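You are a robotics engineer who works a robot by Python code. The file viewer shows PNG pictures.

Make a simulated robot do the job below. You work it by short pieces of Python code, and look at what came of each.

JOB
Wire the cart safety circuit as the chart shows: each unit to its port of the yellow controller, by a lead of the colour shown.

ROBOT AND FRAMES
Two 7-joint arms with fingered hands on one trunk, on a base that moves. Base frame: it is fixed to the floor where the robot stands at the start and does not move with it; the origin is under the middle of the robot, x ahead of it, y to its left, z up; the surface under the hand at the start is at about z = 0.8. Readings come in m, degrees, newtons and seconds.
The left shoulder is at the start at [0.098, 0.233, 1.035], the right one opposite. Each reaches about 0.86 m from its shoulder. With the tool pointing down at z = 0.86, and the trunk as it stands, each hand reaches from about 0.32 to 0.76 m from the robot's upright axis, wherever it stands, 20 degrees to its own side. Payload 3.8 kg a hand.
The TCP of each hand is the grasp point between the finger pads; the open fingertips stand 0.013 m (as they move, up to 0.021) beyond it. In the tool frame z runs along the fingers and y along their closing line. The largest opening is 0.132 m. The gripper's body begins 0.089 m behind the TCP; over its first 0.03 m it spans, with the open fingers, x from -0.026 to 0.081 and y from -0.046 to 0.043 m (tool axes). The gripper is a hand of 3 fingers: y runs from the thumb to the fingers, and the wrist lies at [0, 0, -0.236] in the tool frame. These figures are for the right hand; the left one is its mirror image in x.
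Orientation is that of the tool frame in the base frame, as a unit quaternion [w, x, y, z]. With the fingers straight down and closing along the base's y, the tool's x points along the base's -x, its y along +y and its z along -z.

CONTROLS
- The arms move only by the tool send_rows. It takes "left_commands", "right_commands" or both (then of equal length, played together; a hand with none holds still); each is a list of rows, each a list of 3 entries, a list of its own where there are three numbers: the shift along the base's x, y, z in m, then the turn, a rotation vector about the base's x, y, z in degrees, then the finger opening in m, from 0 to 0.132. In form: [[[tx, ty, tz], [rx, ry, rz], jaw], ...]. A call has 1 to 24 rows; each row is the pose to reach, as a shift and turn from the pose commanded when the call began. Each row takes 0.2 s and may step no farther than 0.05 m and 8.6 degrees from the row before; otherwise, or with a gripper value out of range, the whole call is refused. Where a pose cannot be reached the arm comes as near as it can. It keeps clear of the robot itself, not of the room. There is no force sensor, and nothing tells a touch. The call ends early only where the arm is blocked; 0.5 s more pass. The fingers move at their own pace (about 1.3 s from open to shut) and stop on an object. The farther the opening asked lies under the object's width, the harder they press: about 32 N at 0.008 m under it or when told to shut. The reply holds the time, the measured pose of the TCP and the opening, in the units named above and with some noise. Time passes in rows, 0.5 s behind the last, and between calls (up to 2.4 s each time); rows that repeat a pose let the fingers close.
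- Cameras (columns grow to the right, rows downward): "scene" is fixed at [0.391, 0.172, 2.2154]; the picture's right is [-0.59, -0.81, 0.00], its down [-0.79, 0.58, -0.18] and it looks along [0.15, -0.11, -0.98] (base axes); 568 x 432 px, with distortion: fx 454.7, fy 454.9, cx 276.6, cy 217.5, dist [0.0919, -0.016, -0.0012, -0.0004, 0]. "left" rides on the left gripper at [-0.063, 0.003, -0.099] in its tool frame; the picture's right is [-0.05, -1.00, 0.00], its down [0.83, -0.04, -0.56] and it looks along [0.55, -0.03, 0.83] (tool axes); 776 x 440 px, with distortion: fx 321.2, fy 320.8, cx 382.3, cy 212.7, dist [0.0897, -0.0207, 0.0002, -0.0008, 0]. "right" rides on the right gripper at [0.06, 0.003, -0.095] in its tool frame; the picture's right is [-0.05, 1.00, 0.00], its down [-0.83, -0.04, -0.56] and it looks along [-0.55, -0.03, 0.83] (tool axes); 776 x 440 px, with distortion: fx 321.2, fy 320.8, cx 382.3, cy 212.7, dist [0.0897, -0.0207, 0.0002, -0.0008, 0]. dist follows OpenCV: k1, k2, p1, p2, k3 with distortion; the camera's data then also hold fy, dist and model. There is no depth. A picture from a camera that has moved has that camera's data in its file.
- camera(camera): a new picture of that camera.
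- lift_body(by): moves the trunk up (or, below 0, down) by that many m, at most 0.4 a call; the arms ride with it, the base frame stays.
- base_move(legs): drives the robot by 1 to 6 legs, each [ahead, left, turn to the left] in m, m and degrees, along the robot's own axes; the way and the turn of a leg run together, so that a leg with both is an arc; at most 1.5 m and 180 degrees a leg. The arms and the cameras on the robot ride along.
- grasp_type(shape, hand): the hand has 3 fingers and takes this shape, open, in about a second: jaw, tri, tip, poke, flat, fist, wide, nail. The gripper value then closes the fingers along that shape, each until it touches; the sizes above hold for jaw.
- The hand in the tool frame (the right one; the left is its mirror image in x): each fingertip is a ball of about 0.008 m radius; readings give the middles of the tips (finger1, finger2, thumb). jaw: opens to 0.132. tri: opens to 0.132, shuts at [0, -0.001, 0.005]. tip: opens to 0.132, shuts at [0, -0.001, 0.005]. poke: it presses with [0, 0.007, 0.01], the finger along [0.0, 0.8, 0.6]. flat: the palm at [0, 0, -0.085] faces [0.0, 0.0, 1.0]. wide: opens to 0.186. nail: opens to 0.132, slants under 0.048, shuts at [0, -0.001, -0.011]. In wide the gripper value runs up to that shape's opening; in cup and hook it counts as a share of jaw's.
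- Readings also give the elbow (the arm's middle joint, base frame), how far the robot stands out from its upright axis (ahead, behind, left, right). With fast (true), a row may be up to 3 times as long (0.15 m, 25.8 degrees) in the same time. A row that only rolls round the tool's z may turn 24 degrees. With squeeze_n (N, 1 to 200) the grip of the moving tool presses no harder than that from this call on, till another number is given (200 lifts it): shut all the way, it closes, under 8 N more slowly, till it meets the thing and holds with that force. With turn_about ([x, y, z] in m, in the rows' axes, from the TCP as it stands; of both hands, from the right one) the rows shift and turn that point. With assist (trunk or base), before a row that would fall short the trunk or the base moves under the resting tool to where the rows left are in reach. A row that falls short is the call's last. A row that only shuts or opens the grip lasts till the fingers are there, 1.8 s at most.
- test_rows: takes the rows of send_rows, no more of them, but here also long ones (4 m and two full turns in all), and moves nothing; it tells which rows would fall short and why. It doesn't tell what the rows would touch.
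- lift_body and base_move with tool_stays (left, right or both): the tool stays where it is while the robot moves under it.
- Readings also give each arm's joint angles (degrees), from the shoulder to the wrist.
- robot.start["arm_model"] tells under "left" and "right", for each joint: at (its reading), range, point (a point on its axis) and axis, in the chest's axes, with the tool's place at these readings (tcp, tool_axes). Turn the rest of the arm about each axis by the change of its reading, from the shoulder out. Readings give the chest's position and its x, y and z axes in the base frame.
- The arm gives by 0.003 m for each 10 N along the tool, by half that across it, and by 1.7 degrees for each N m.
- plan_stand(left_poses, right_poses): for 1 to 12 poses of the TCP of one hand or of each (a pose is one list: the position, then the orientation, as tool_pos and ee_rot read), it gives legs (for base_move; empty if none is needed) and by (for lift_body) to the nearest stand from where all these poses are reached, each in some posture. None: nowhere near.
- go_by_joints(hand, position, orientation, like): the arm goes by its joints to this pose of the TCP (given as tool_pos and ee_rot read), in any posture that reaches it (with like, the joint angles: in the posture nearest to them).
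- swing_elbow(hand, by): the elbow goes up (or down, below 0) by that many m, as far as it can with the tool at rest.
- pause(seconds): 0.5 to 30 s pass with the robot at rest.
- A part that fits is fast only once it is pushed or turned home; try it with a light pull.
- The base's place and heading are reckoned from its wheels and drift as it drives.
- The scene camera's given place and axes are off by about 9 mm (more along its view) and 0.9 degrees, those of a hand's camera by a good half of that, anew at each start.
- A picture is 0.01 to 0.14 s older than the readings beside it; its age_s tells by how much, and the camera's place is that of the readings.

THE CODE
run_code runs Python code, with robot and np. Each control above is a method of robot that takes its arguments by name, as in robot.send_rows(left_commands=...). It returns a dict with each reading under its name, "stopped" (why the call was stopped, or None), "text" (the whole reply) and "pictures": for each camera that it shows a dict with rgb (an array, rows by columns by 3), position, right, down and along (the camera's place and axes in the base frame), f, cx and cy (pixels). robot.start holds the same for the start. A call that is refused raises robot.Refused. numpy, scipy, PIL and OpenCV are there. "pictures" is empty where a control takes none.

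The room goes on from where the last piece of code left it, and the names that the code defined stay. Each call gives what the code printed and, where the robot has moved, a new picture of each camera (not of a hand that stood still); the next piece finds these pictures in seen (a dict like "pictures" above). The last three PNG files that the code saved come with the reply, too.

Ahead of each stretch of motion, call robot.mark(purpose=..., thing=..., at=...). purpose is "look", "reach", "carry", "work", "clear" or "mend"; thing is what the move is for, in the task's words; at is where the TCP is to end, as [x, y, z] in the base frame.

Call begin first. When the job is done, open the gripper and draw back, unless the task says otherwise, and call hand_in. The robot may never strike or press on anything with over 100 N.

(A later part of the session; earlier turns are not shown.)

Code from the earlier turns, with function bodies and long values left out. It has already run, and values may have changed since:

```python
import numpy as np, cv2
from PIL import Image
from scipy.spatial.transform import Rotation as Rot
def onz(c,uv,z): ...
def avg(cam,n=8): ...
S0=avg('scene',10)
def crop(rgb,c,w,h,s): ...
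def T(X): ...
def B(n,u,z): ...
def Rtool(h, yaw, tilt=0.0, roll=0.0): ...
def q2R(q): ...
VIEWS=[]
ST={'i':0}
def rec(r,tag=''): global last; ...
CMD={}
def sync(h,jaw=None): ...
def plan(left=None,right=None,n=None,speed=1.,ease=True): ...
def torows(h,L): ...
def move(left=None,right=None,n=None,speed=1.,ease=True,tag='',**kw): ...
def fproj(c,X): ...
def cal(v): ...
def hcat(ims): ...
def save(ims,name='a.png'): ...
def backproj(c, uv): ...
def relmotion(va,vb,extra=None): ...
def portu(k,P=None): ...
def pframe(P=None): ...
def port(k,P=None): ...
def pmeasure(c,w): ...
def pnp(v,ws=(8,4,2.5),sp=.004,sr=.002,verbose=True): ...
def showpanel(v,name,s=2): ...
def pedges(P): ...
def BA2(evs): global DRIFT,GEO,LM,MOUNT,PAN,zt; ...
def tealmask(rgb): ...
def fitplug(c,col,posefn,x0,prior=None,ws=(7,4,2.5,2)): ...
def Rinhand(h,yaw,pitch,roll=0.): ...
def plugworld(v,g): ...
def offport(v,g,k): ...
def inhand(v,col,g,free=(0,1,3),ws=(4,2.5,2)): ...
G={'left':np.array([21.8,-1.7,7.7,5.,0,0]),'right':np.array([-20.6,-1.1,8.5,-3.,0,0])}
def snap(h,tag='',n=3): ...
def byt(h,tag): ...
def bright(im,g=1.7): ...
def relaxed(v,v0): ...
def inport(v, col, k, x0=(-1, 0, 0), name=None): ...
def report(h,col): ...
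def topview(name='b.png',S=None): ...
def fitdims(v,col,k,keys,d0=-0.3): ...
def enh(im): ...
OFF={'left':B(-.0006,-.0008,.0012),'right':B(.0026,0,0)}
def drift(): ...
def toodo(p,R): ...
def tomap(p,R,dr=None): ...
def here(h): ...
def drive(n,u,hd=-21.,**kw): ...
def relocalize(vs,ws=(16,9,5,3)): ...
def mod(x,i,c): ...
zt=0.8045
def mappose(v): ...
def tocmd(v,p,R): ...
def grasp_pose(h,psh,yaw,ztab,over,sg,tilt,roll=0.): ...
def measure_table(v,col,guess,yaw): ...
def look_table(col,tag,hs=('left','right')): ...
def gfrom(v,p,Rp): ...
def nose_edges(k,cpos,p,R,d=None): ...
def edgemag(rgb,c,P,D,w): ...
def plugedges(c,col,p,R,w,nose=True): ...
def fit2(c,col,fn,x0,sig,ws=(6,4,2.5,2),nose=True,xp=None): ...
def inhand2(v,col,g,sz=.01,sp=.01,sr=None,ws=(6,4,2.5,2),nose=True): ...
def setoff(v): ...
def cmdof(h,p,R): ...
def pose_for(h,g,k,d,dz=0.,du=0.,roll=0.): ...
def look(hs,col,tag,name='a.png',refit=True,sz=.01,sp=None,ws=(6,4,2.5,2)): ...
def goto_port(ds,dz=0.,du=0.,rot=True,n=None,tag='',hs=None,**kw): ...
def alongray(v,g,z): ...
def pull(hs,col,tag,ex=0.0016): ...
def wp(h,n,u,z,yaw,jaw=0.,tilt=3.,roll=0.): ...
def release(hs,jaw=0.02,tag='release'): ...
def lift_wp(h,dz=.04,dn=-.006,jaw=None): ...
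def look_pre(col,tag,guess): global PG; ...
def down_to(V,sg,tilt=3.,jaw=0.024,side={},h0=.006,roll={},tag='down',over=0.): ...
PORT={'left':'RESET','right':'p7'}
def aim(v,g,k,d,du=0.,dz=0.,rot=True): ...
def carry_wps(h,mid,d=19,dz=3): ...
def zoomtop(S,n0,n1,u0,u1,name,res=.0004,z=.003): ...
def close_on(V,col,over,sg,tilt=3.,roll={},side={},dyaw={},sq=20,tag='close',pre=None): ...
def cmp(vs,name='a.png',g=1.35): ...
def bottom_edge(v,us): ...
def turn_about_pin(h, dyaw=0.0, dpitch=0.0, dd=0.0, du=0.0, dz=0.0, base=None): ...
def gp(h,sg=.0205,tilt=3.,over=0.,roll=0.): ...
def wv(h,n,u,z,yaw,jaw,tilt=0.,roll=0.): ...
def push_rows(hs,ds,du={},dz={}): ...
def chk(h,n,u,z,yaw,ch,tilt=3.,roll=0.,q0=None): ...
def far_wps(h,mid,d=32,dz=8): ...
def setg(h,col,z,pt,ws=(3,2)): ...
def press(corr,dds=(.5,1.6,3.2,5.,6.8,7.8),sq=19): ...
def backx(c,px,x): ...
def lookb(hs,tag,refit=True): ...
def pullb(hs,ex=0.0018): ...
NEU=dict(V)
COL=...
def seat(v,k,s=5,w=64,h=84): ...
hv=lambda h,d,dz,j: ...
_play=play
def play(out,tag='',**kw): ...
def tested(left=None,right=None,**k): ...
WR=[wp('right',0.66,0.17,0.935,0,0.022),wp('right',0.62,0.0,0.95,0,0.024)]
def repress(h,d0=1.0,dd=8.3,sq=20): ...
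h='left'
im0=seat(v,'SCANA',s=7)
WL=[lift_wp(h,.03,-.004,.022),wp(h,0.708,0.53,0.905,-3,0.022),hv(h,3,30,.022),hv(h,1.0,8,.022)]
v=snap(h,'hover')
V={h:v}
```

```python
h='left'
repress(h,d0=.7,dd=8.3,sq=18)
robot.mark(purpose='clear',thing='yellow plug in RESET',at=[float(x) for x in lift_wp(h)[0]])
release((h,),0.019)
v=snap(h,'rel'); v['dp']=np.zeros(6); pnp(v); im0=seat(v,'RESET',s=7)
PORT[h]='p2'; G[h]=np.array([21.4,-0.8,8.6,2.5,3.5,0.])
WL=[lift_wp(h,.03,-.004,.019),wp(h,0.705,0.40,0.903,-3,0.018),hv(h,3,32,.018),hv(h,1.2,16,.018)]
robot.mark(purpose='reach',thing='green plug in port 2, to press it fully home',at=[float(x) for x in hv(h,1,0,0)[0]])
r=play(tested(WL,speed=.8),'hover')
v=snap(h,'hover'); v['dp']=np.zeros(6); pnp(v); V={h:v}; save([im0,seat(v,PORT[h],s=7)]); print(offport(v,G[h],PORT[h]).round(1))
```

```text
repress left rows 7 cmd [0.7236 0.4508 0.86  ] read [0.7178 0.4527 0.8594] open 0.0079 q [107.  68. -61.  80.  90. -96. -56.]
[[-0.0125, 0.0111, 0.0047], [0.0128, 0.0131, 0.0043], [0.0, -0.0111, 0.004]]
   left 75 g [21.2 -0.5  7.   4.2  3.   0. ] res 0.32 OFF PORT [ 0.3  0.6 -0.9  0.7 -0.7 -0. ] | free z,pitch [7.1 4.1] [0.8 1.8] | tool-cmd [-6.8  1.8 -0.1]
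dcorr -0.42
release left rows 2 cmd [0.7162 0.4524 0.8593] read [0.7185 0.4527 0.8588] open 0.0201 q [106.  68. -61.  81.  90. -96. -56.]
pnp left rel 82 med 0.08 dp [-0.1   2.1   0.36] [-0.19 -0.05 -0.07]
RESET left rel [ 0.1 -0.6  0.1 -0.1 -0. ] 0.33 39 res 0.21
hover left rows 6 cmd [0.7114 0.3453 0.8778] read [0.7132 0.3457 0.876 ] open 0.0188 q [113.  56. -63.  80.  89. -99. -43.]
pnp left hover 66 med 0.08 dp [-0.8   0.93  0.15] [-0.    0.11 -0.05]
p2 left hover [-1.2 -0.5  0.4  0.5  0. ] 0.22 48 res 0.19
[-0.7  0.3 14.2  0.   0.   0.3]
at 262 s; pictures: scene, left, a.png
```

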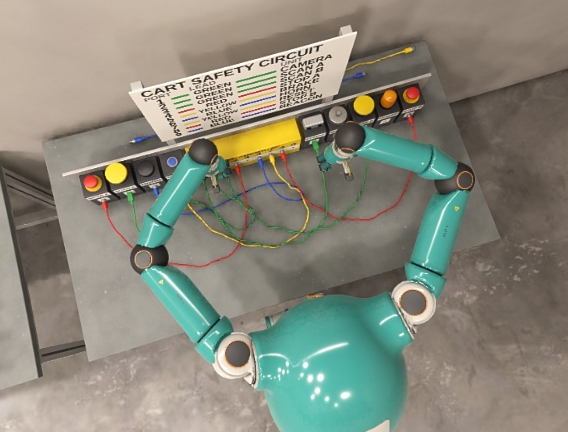

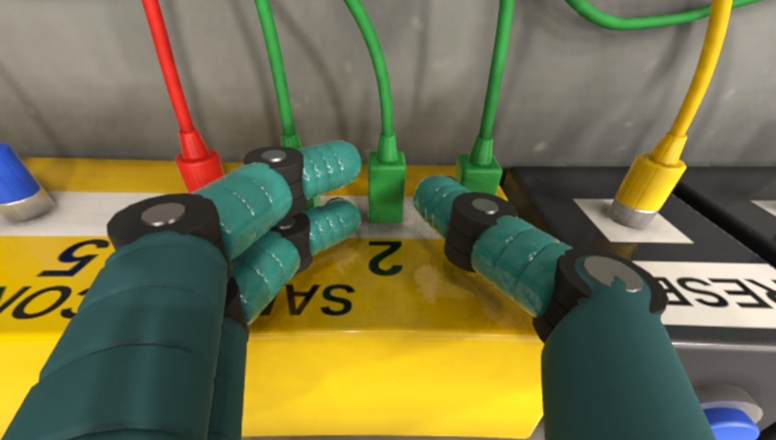

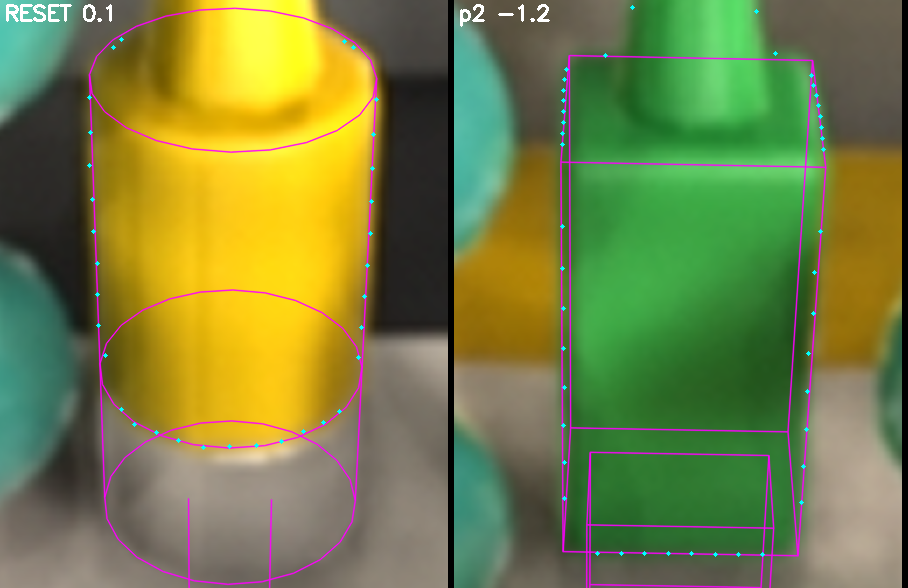

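```python
h='left'; k='p2'; NEU[h]=V[h]; j=CMD[h][2]
P=lambda d,dz,j:[aim(V[h],G[h],k,d,du=.4,dz=dz,rot=False)[0],CMD[h][1],j]
robot.mark(purpose='work',thing='press the green plug in port 2 fully home',at=[float(x) for x in P(0,0,0)[0]])
r=play({h:[P(1.4,7,j),P(1.4,1.5,j),P(1.4,0,j),P(1.4,0,0.),P(-1,0,0.),P(-4,0.2,0.),P(-6.5,0.3,0.),P(-7.5,0.3,0.)]},'repress',squeeze_n=18); print(r[h+'_fingertips'])
lookb((h,),'repress'); e=offport(V[h],G[h],k); print('dcorr %.2f'%(e[0]+.83*e[2]))
```

```text
repress left rows 8 cmd [0.7196 0.3452 0.8639] read [0.7148 0.3467 0.8624] open 0.0091 q [112.  56. -63.  79.  88. -98. -44.]
[[-0.0119, 0.0104, 0.0043], [0.0115, 0.0146, 0.0051], [0.0006, -0.0125, 0.0027]]
   left 64 g [19.1 -0.   8.6  3.9  3.5  0.4] res 0.12 OFF PORT [-1.7  0.   1.3  1.1 -0.4  0.7] | tool-cmd [-5.9  1.1  0.1]
dcorr -0.60
at 264 s; pictures: scene, left, a.png
```

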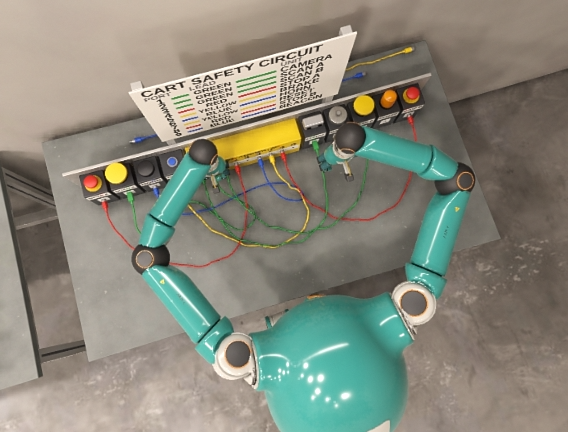

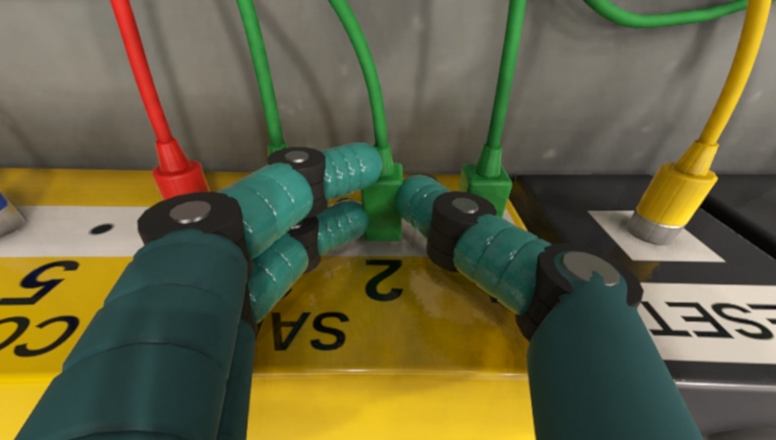

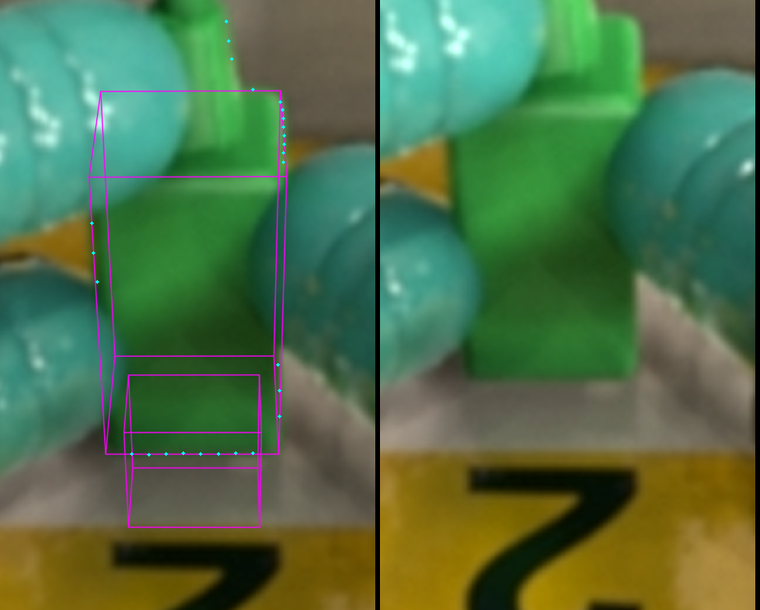

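```python
h='left'
robot.mark(purpose='clear',thing='green plug in port 2',at=[float(x) for x in lift_wp(h)[0]])
release((h,),0.017)
v=snap(h,'rel'); v['dp']=np.zeros(6); pnp(v); save([seat(v,'p2',s=7)])
r=move(left=[lift_wp(h,.03,-.004,.018),wp(h,0.63,0.34,0.955,0,0.024)],speed=.9,tag='up')
S=topview('b.png',S=avg('scene',10))
Image.fromarray(crop(S['rgb'],(385,80),130,110,10)).save('c.png')
```

```text
release left rows 2 cmd [0.7128 0.3458 0.8651] read [0.7131 0.348  0.8654] open 0.0185 q [112.  56. -63.  81.  88. -98. -43.]
pnp left rel 61 med 0.07 dp [-1.65  1.25 -0.18] [-0.05 -0.02 -0.01]
p2 left rel [-0.5  0.1 -0.3 -0.1  0. ] 0.24 39 res 0.33
up left rows 5 cmd [0.6321 0.3395 0.9562] read [0.6307 0.3416 0.9545] open 0.0243 q [ 121.   65.  -62.   98.  100. -104.  -27.]
at 267 s; pictures: scene, left, a.png, b.png, c.png
```

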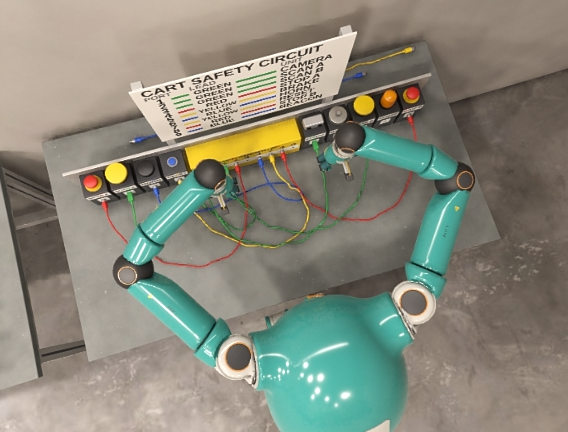

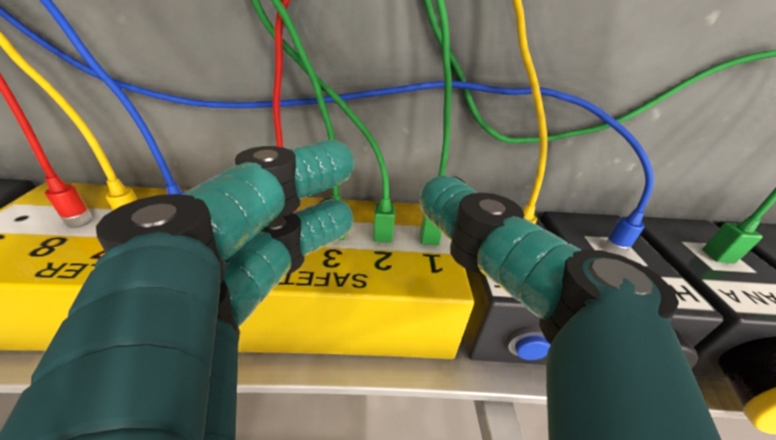

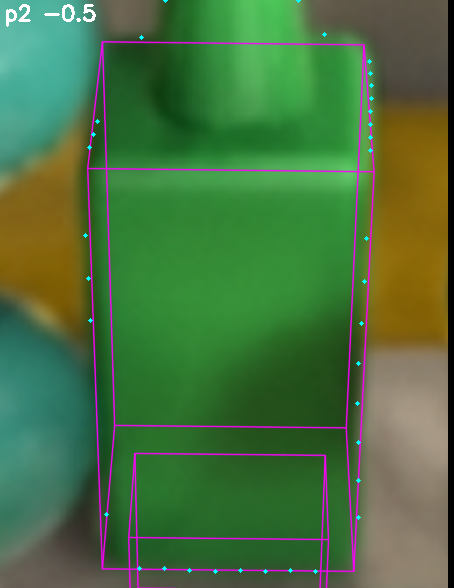

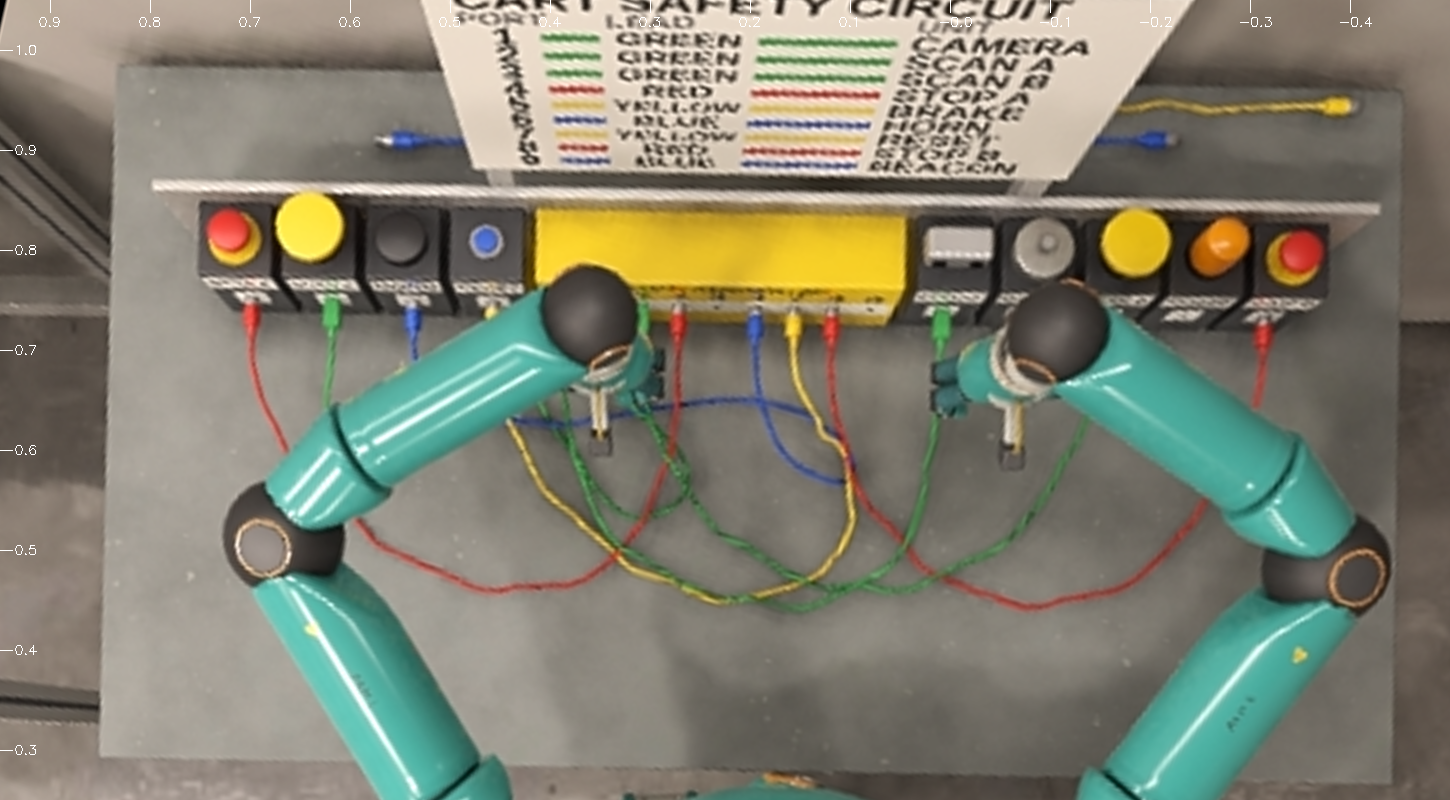

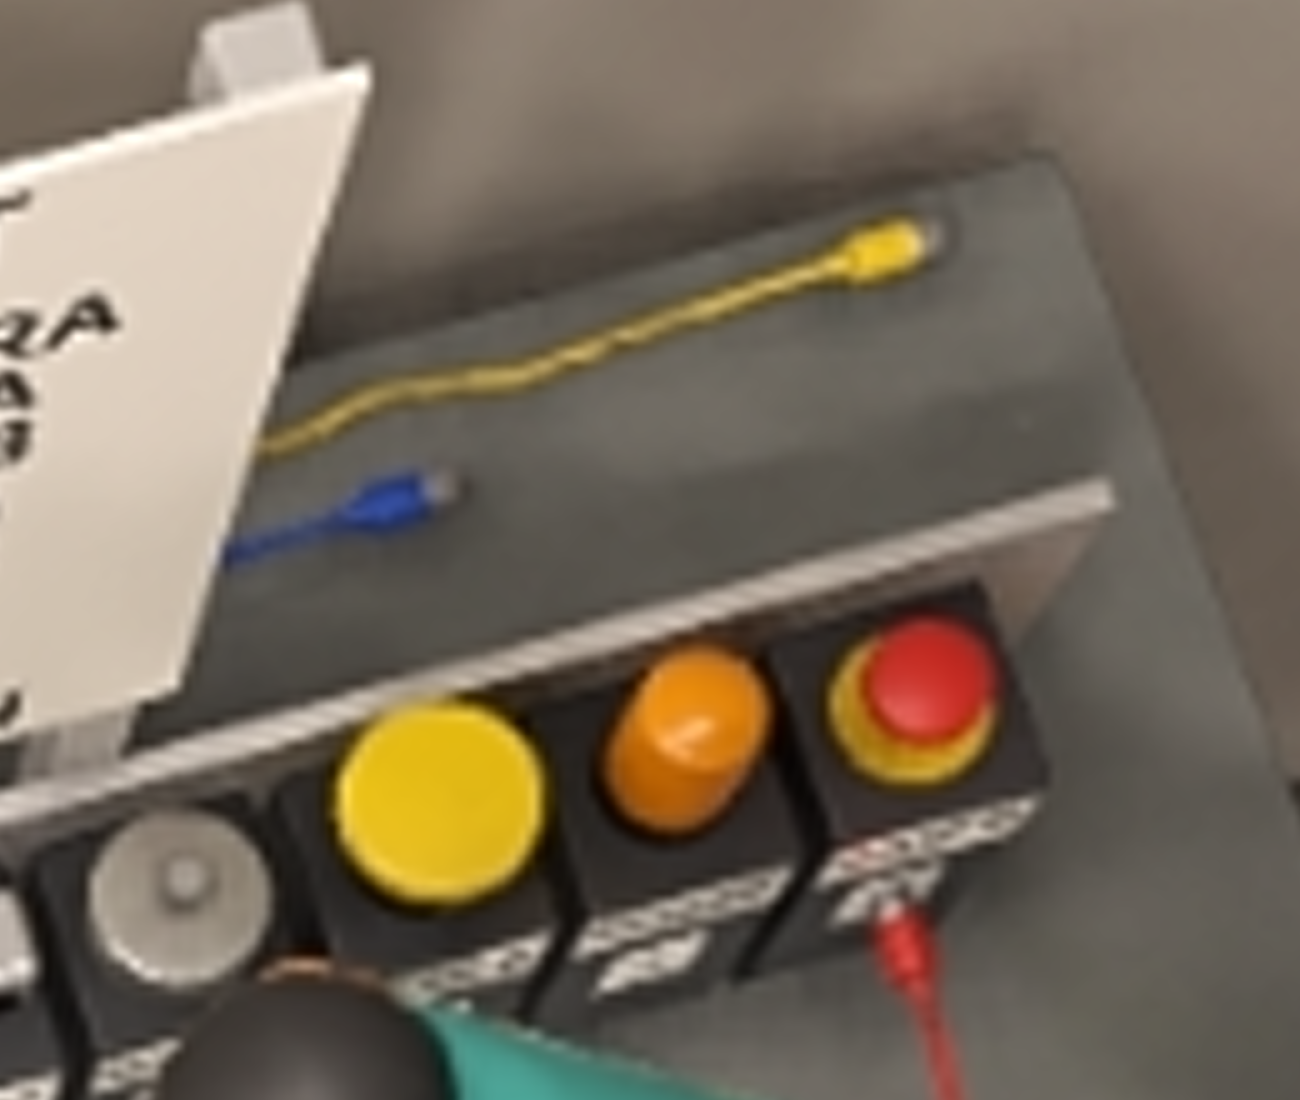

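```python
c=cal(S)
Image.fromarray(crop(S['rgb'],(480,130),176,260,5)).save('a.png')
for px in [(452,103),(500,89),(567,69)]: print('wall foot',T(onz(c,px,0.)).round(3))
for px in [(424.5,40.5),(499,238),(42,143)]: print('table corner',T(onz(c,px,zt)).round(3))
for px,z in [((431,73.5),.935),((431,75.8),.935),((357,31.5),1.25),((338,94),.955)]: print('panel/chart',T(onz(c,px,z)).round(3))
pics=[v for v in VIEWS if v['hand']=='right' and v['tag'] in('lift','pre')]
print([(v['tag'],v['stand']) for v in pics])
v=pics[-1]; v.setdefault('dp',np.zeros(6)); cc=cal(v)
for px in [(497,412),(100,415),(506,293)]: print('right cam floor',T(onz(cc,px,0.)).round(3))
Image.fromarray(bright(v['rgb'],1.3)).save('b.png')
```

```text
wall foot [[ 0.965 -0.893  0.   ]]
wall foot [[ 0.96  -1.148  0.   ]]
wall foot [[ 0.955 -1.5    0.   ]]
table corner [[ 0.959 -0.452  0.804]]
table corner [[ 0.268 -0.44   0.804]]
table corner [[0.984 0.833 0.804]]
panel/chart [[ 0.794 -0.366  0.935]]
panel/chart [[ 0.787 -0.363  0.935]]
panel/chart [[ 0.822 -0.078  1.25 ]]
panel/chart [[ 0.81  -0.075  0.955]]
[('pre', 2), ('pre', 2), ('pre', 2), ('pre', 2), ('lift', 2), ('pre', 3), ('pre', 4)]
right cam floor [[ 0.971 -2.65   0.   ]]
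right cam floor [[-1.603 -2.533  0.   ]]
right cam floor [[ 0.823 -1.448  0.   ]]
at 267 s; pictures: a.png, b.png
```

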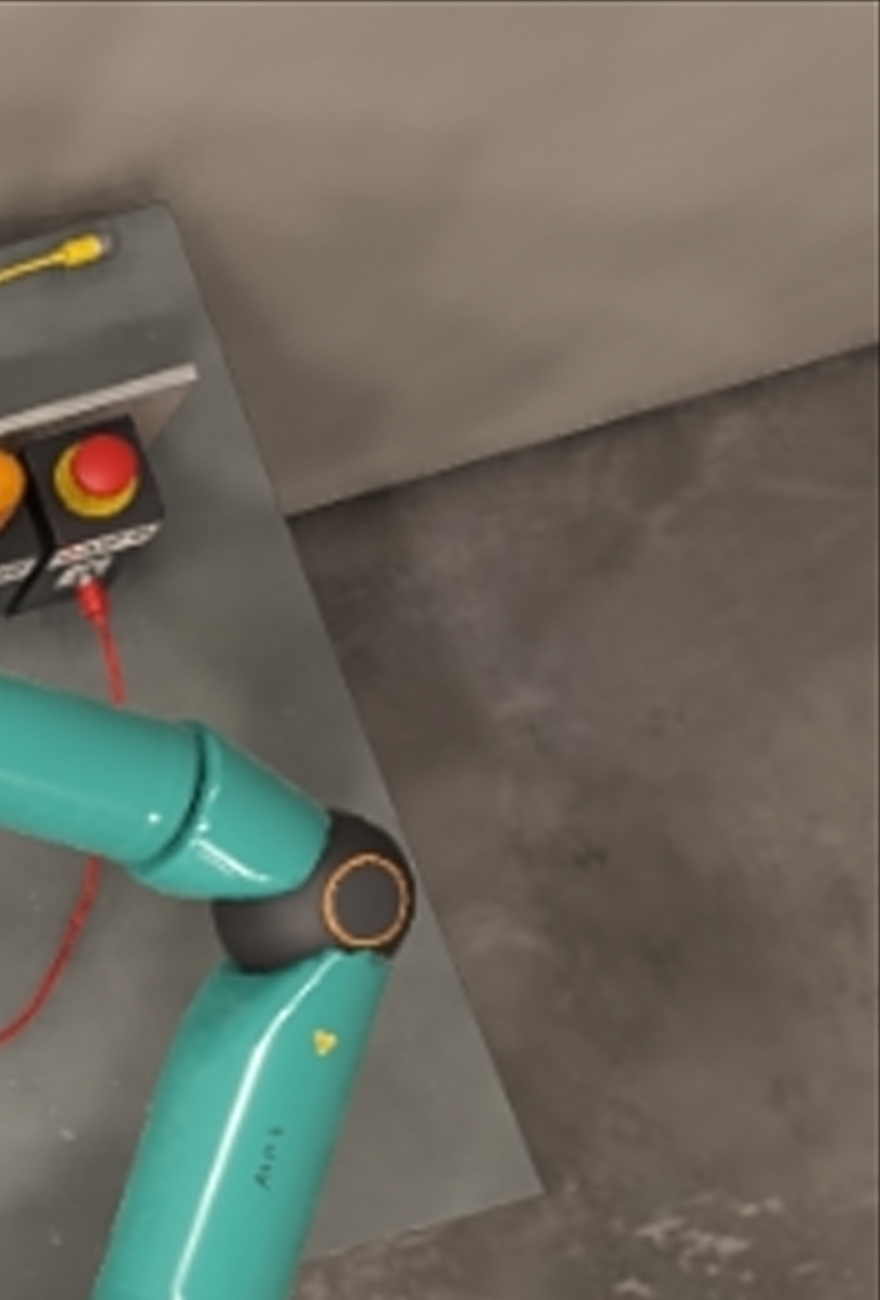

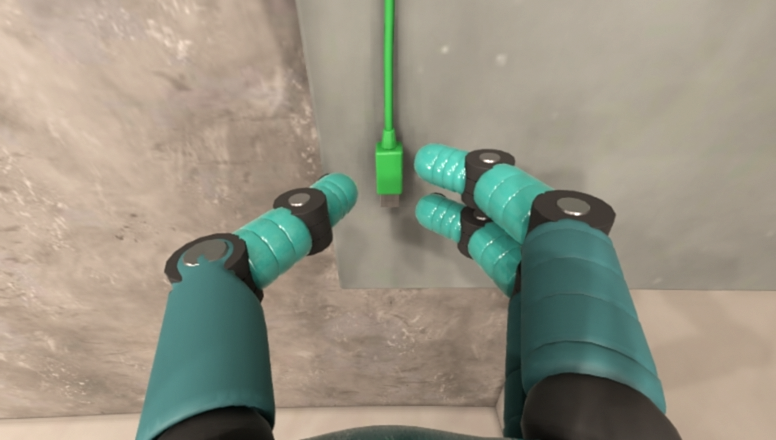

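```python
P0=robot.start['pictures']
sc=dict(P0['scene'],hand='scene',stand=0,dp=S0['dp']); cs=cal(sc)
lc=dict(P0['left'],hand='left',stand=0,dp=np.zeros(6)); cl=cal(lc)
Image.fromarray(hcat([crop(P0['scene']['rgb'],(350,330),110,110,7),crop(P0['left']['rgb'],(460,190),220,220,3.5) if False else crop(P0['left']['rgb'],(460,190),192,192,4)])).save('a.png')
for z in (0.05,0.3,0.4,0.5,0.6):
    print(z,[onz(cs,px,z)[0][:2].round(3) for px in ((313,346),(327,332),(348,318),(376,300))],'|',[onz(cl,px,z)[0][:2].round(3) for px in ((412,150),(490,155),(403,118))])
for nm,px in (('blue',(359.7,75.2)),('yellow',(408.7,50.0))): print(nm,T(onz(c,px,zt+.007)).round(4))
zoomtop(S,0.76,1.0,-0.48,-0.08,'b.png',res=.0003,z=.007)
```

```text
0.05 [array([0.093, 0.147]), array([0.102, 0.057]), array([ 0.091, -0.06 ]), array([ 0.075, -0.217])] | [array([0.002, 0.063]), array([-0.006, -0.222]), array([0.115, 0.106])]
0.3 [array([0.127, 0.15 ]), array([0.135, 0.07 ]), array([ 0.126, -0.034]), array([ 0.111, -0.172])] | [array([0.103, 0.093]), array([ 0.097, -0.129]), array([0.191, 0.126])]
0.4 [array([0.14 , 0.151]), array([0.148, 0.075]), array([ 0.139, -0.023]), array([ 0.126, -0.154])] | [array([0.143, 0.104]), array([ 0.138, -0.091]), array([0.221, 0.133])]
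0.5 [array([0.154, 0.152]), array([0.161, 0.081]), array([ 0.153, -0.012]), array([ 0.14 , -0.136])] | [array([0.184, 0.116]), array([ 0.179, -0.054]), array([0.251, 0.141])]
0.6 [array([0.168, 0.153]), array([0.174, 0.086]), array([ 0.167, -0.001]), array([ 0.155, -0.118])] | [array([0.224, 0.128]), array([ 0.22 , -0.016]), array([0.282, 0.149])]
blue [[ 0.907  -0.2056  0.8115]]
yellow [[ 0.9406 -0.388   0.8115]]
at 267 s; pictures: a.png, b.png
```

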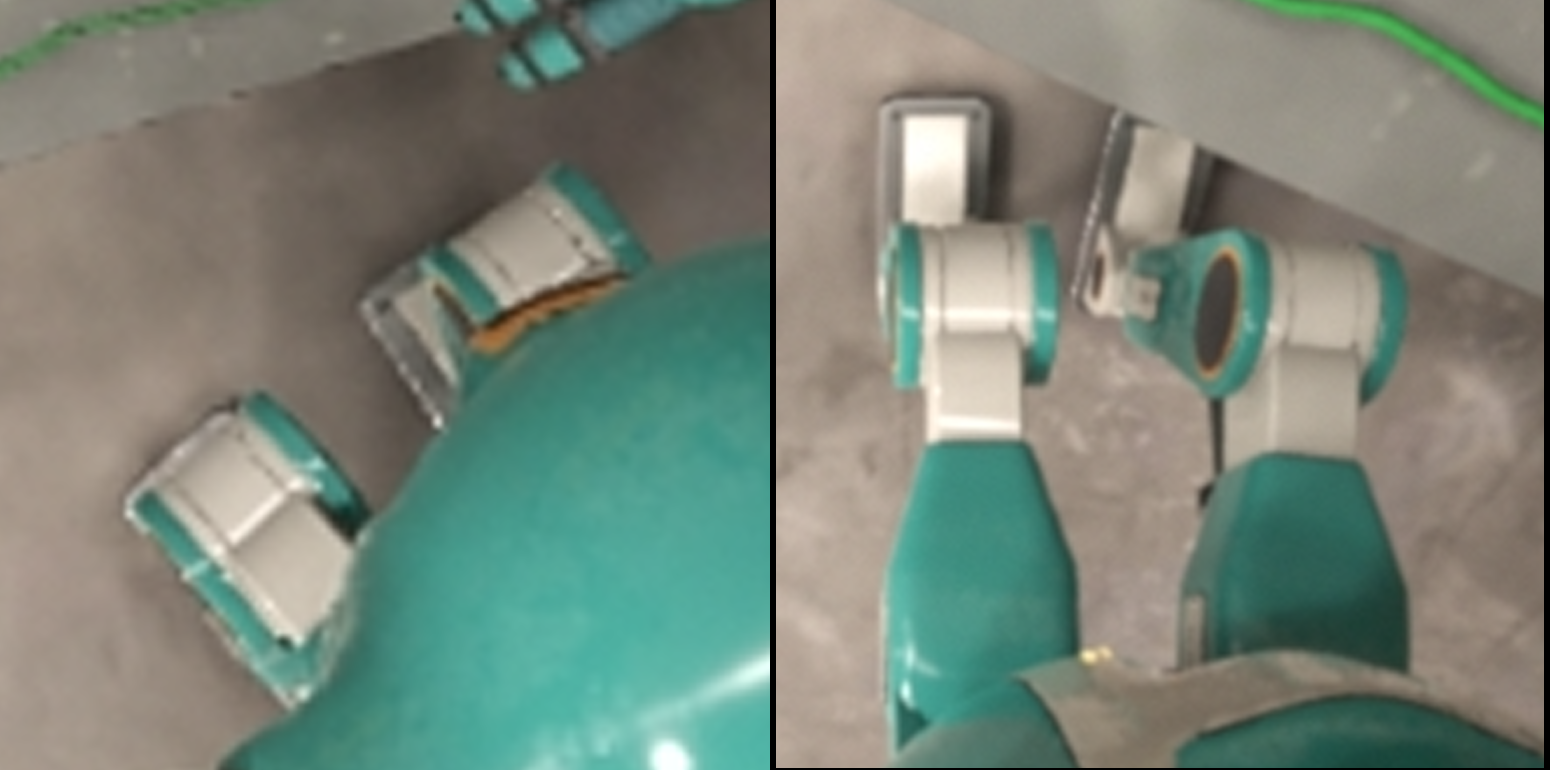

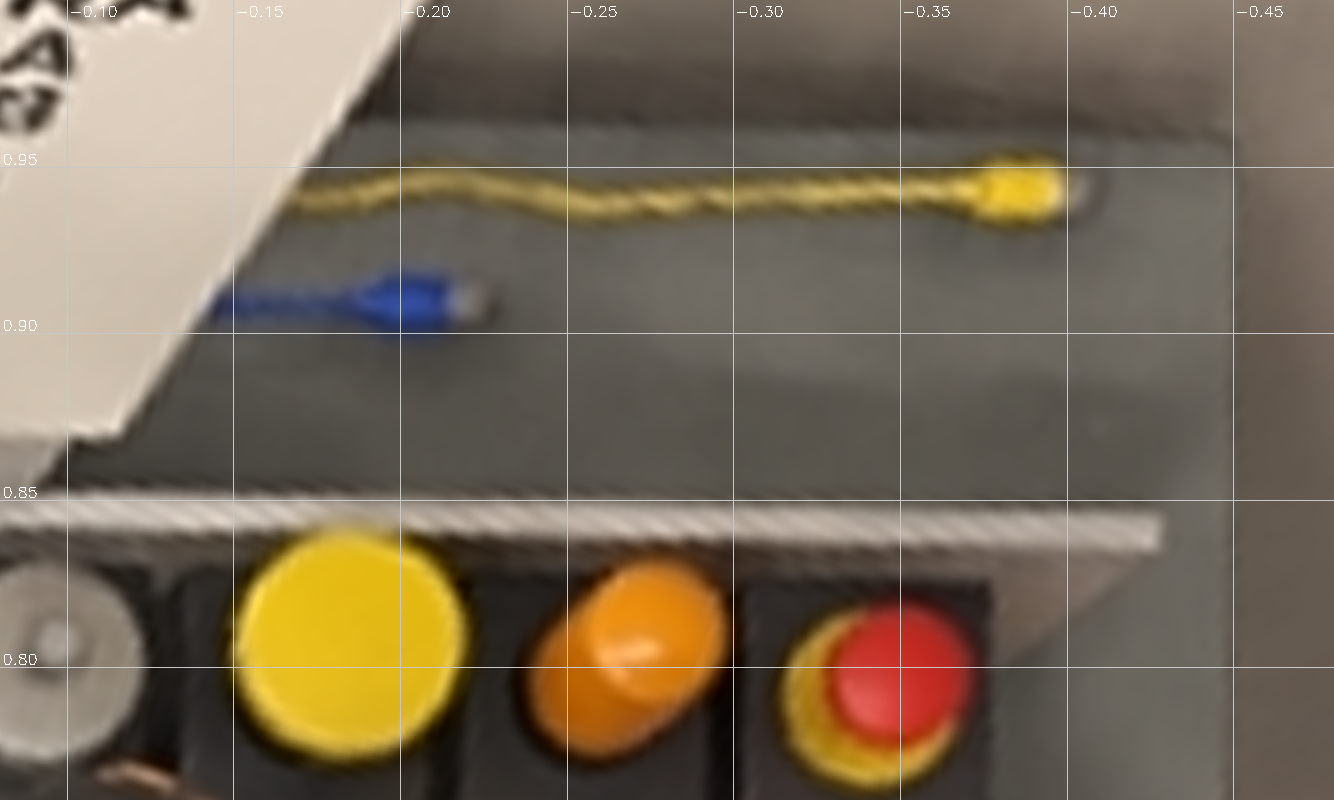

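```python
im=cv2.resize(bright(P0['left']['rgb'],1.2),None,fx=2,fy=2,interpolation=cv2.INTER_CUBIC)
for z in (0.6,0.7,0.8,0.9,1.0):
    for x in (0.,0.05,0.1,0.15,0.2):
        p=fproj(cl,np.array([[x,0,z]]))[0]*2
        cv2.circle(im,(int(p[0]),int(p[1])),3,(255,255,0) if z!=0.8 else (255,0,0),-1)
        if x in(0.,0.2): cv2.putText(im,'%.2f,%.1f'%(x,z),(int(p[0])+4,int(p[1])),0,.45,(255,255,0))
Image.fromarray(im).save('a.png')
r=robot.plan_stand(right_poses=[list(map(float,toodo(B(0.907,-0.195,0.817),np.eye(3))[0]))+[float(x) for x in np.roll(Rot.from_matrix(Rtool('right',-90,3,0)).as_quat(),1)]])
print(r['text'] if isinstance(r,dict) else r)
```

```text
legs: [[0.15, -0.075, 0.0], [0.0, 0.0, 15.0]]
by: 0.1
at 267 s; pictures: scene, a.png
```

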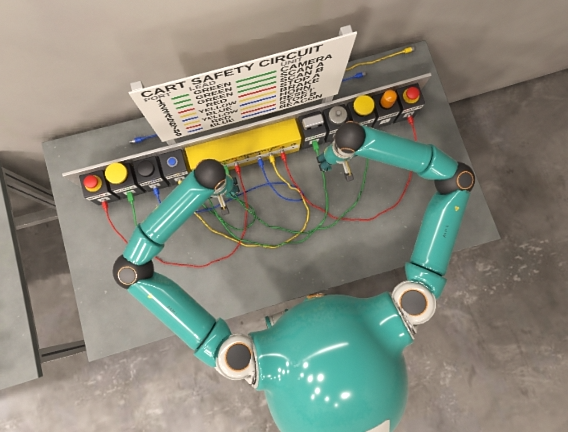

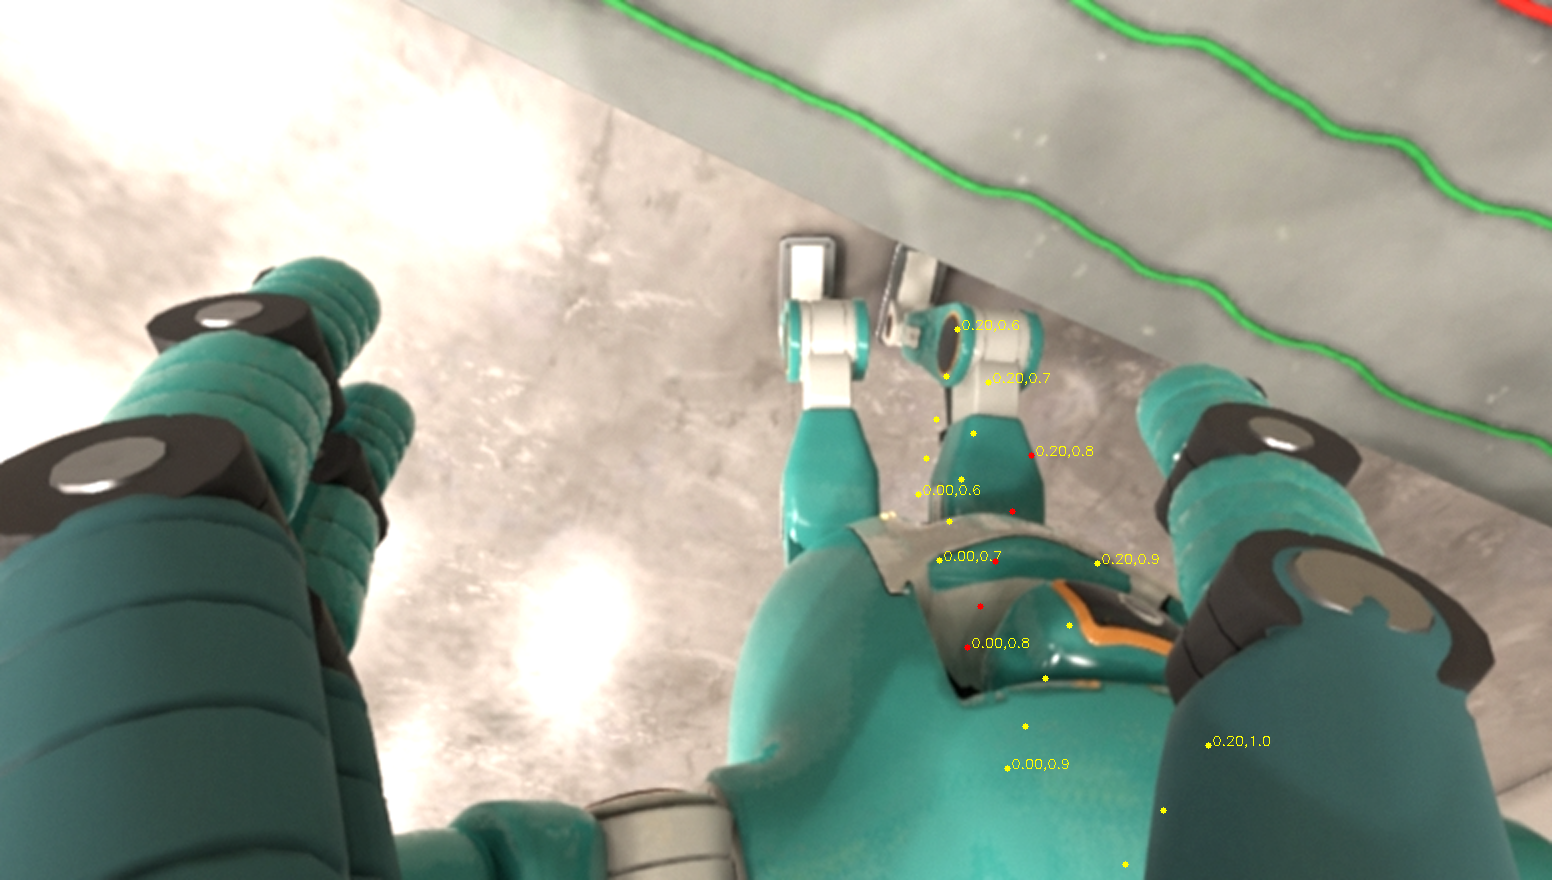

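```python
def basepose():
    x,y,a=last['robot x, y, heading']; return np.r_[T(tomap(np.array([x,y,0]),np.eye(3))[0])[:2],a+np.degrees(drift()[2])+20.]
def relmap(b,ah,lf):
    t=np.radians(b[2]); return b[0]+ah*np.cos(t)-lf*np.sin(t), b[1]+ah*np.sin(t)+lf*np.cos(t)
b=basepose(); print(b)
nr,ur=relmap(b,0.478,-0.23); nl,ul=relmap(b,0.46,0.14)
WR=[wp('right',(nr+.62)/2,ur/2,0.995,-80,0.022,0),wp('right',nr,ur,1.025,b[2]-160,0.022,0)]
WL=[wp('left',(nl+.63)/2,(ul+.34)/2,0.995,30,0.024,0),wp('left',nl,ul,1.025,b[2]+60,0.024,0)]
A=tested(WL,WR,speed=1.)
robot.mark(purpose='reach',thing='blue lead behind the panel',at=[float(x) for x in B(0.907,-0.195,0.817)])
r=play(A,'ready'); print(r['left_elbow'],r['right_elbow'],r['stands out'])
```

```text
[ 0.0974  0.1842 -1.0655]
ready left rows 22 cmd [0.5618 0.3157 1.0262] read [0.5629 0.3165 1.025 ] open 0.0243 q [ 139.   67.  -72.  102.  117. -104.   41.]
ready right rows 22 cmd [ 0.5713 -0.0525  1.0257] read [ 0.5708 -0.0555  1.0233] open 0.0229 q [ 137.   79.  -75.  101.  115. -107.  126.]
[0.6177, 0.393, 1.1749] [0.2703, -0.3824, 1.163] [0.566, 0.282, 0.464, 0.519]
at 272 s; pictures: scene, right, left
```

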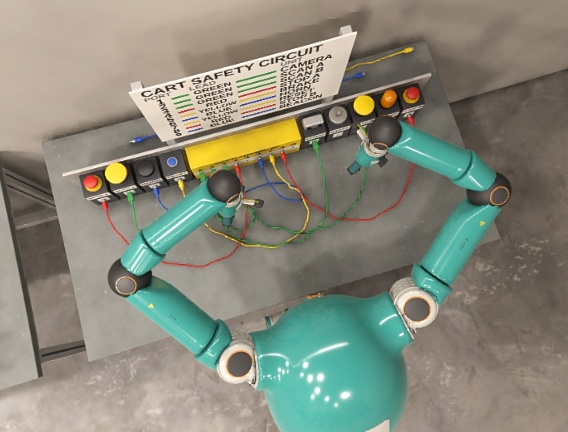

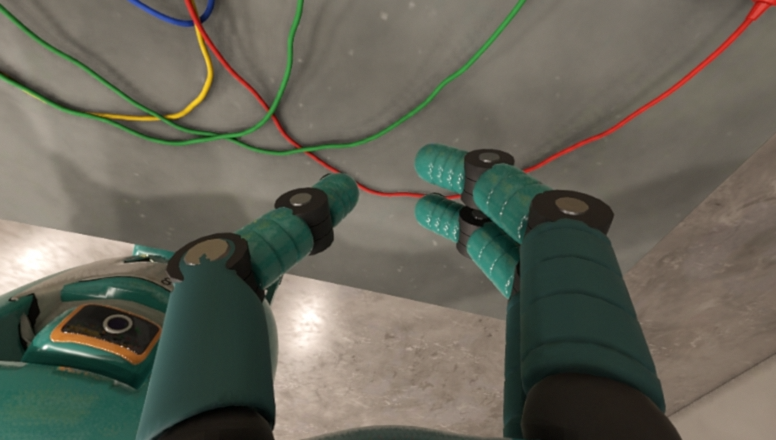

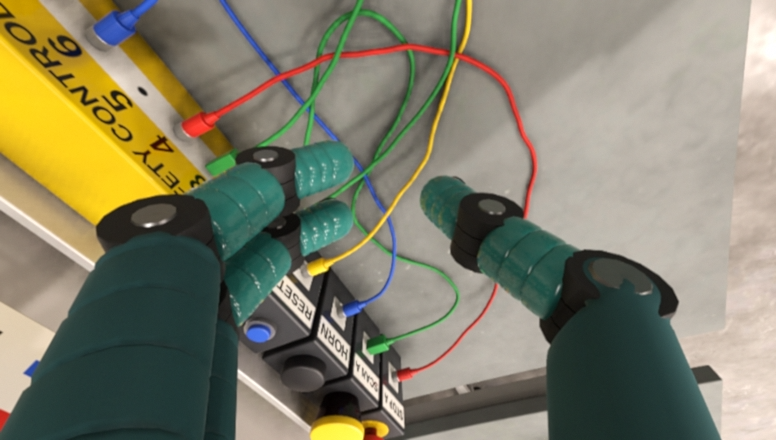

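```python
def legs_for(path):
    x,y,a=last['robot x, y, heading']; L=[]
    for n,u,psi in path:
        tg,_=toodo(B(n,u,0),np.eye(3)); hd=psi-20-np.degrees(drift()[2]); d=tg[:2]-[x,y]; t=np.radians(hd-a); m=np.radians(a)+t/2
        k=1 if abs(t)<1e-3 else (t/2)/np.sin(t/2)
        L.append([float(k*(d[0]*np.cos(m)+d[1]*np.sin(m))),float(k*(-d[0]*np.sin(m)+d[1]*np.cos(m))),float(hd-a)]); x,y,a=tg[0],tg[1],hd
    return L
def sweep(legs,pts):
    b=basepose(); t=np.radians(b[2]); out={k:[] for k in pts}; p=b[:2].copy()
    for ah,lf,tn in legs:
        for i in range(20):
            t2=t+np.radians(tn)/40; p=p+np.array([ah*np.cos(t2)-lf*np.sin(t2),ah*np.sin(t2)+lf*np.cos(t2)])/20; t+=np.radians(tn)/20
            for k,q in pts.items(): out[k].append(relmap([*p,np.degrees(t)],*q))
    return {k:np.array(v) for k,v in out.items()},np.r_[p,np.degrees(t)]
def torel(P):
    b=basepose(); d=T(tomap(np.array(P,float),np.eye(3))[0])[:2]-b[:2]; t=np.radians(b[2]); return (d[0]*np.cos(t)+d[1]*np.sin(t),-d[0]*np.sin(t)+d[1]*np.cos(t))
def tabledist(P): 
    dn=np.maximum(0.268-P[:,0],0); du=np.maximum(-0.443-P[:,1],0); return np.hypot(dn,du).min()
def report(legs):
    pts={k:torel(last[k]) for k in ('left_elbow','right_elbow','left_tool_pos','right_tool_pos')}; pts.update(kneeL=(.15,.16),kneeR=(.15,-.16),hipL=(-.05,.21),back=(-.28,0.1))
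    o,e=sweep(legs,pts); print('legs',np.round(legs,3).tolist(),'end',e.round(3))
    for k,P in o.items(): print('  ',k,'max n %.3f'%P[:,0].max(),'end',P[-1].round(3),'to table %.3f'%tabledist(P))
def drive2(path,**kw):
    L=legs_for(path); DRIFT[ST['i']+1]=drift().copy(); ST['i']+=1
    r=rec(robot.base_move(legs=L,**kw),'drive'); print('base',basepose().round(3),r['stopped'])
    for h in CMD:
        sync(h); CMD[h][0]=(CMD[h][0]+np.array(r[h+'_tool_pos'])+[0,0,.0015])/2; OFF[h]=np.zeros(3)
    print('hands',here('left').round(3),here('right').round(3)); return r
path=[(0.05,-0.66,0.),(0.315,-0.67,70.)]
report(legs_for(path))
```

```text
legs [[-0.04, -0.845, 1.065], [0.225, -0.171, 70.0]] end [ 0.315 -0.67  70.   ]
   left_elbow max n 0.438 end [ 0.053 -0.217] to table 0.000
   right_elbow max n 0.837 end [ 0.837 -0.544] to table 0.000
   left_tool_pos max n 0.557 end [ 0.34 -0.19] to table 0.000
   right_tool_pos max n 0.725 end [ 0.696 -0.3  ] to table 0.000
   kneeL max n 0.247 end [ 0.216 -0.474] to table 0.021
   kneeR max n 0.517 end [ 0.517 -0.584] to table 0.026
   hipL max n 0.101 end [ 0.101 -0.645] to table 0.220
   back max n 0.125 end [ 0.125 -0.899] to table 0.452
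at 272 s; pictures: none, as the robot has not moved
```

```python
r=drive2(path)
print(r['text'][-400:])
VQ={h:snap(h,'Q') for h in ('left','right')}
```

```text
STOPPED stopped in leg 1: the robot was blocked (the scanner: something stands in the base's way); the commanded pose is now the measured one
base [ 0.072 -0.22  -1.165] stopped in leg 1: the robot was blocked (the scanner: something stands in the base's way); the commanded pose is now the measured one
hands [ 0.536 -0.094  1.026] [ 0.544 -0.466  1.025]
19]
trunk travel left (down, up): [-0.33, 0.152]
robot x, y, heading: [-0.0076, -0.2271, -21.6]
stands out: [0.566, 0.282, 0.464, 0.519]
chest position: [0.0375, -0.2483, 1.0292]
chest axes: [[0.7996, -0.3185, -0.5091], [0.37, 0.929, 0.0], [0.4729, -0.1884, 0.8607]]
stopped in leg 1: the robot was blocked (the scanner: something stands in the base's way); the commanded pose is now the measured one
at 280 s; pictures: scene, right, left
```

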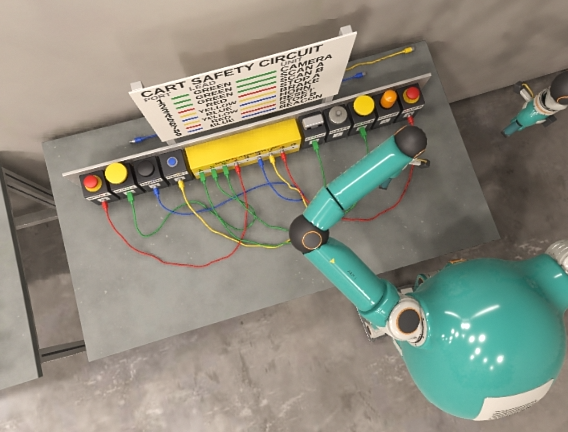

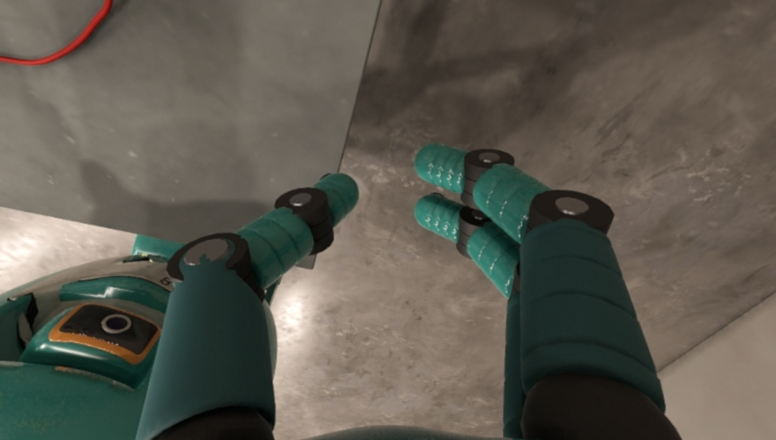

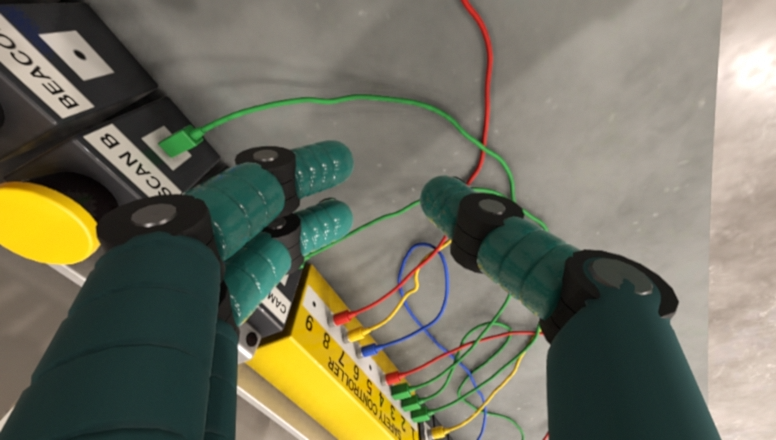

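```python
path=[(-0.06,-0.33,0.),(-0.02,-0.78,20.)]
report(legs_for(path))
r=drive2(path)
VQ={h:snap(h,'Q') for h in ('left','right')}
```

```text
legs [[-0.131, -0.111, 1.165], [-0.039, -0.452, 20.0]] end [-0.02 -0.78 20.  ]
   left_elbow max n 0.412 end [ 0.164 -0.293] to table 0.000
   right_elbow max n 0.415 end [ 0.415 -1.106] to table 0.244
   left_tool_pos max n 0.529 end [ 0.367 -0.494] to table 0.000
   right_tool_pos max n 0.538 end [ 0.51  -0.839] to table 0.028
   kneeL max n 0.218 end [ 0.066 -0.578] to table 0.050
   kneeR max n 0.212 end [ 0.176 -0.879] to table 0.056
   hipL max n 0.019 end [-0.139 -0.6  ] to table 0.249
   back max n -0.213 end [-0.317 -0.782] to table 0.481
base [-0.012 -0.771 20.335] None
hands [ 0.366 -0.484  1.027] [ 0.511 -0.827  1.025]
at 286 s; pictures: scene, right, left
```

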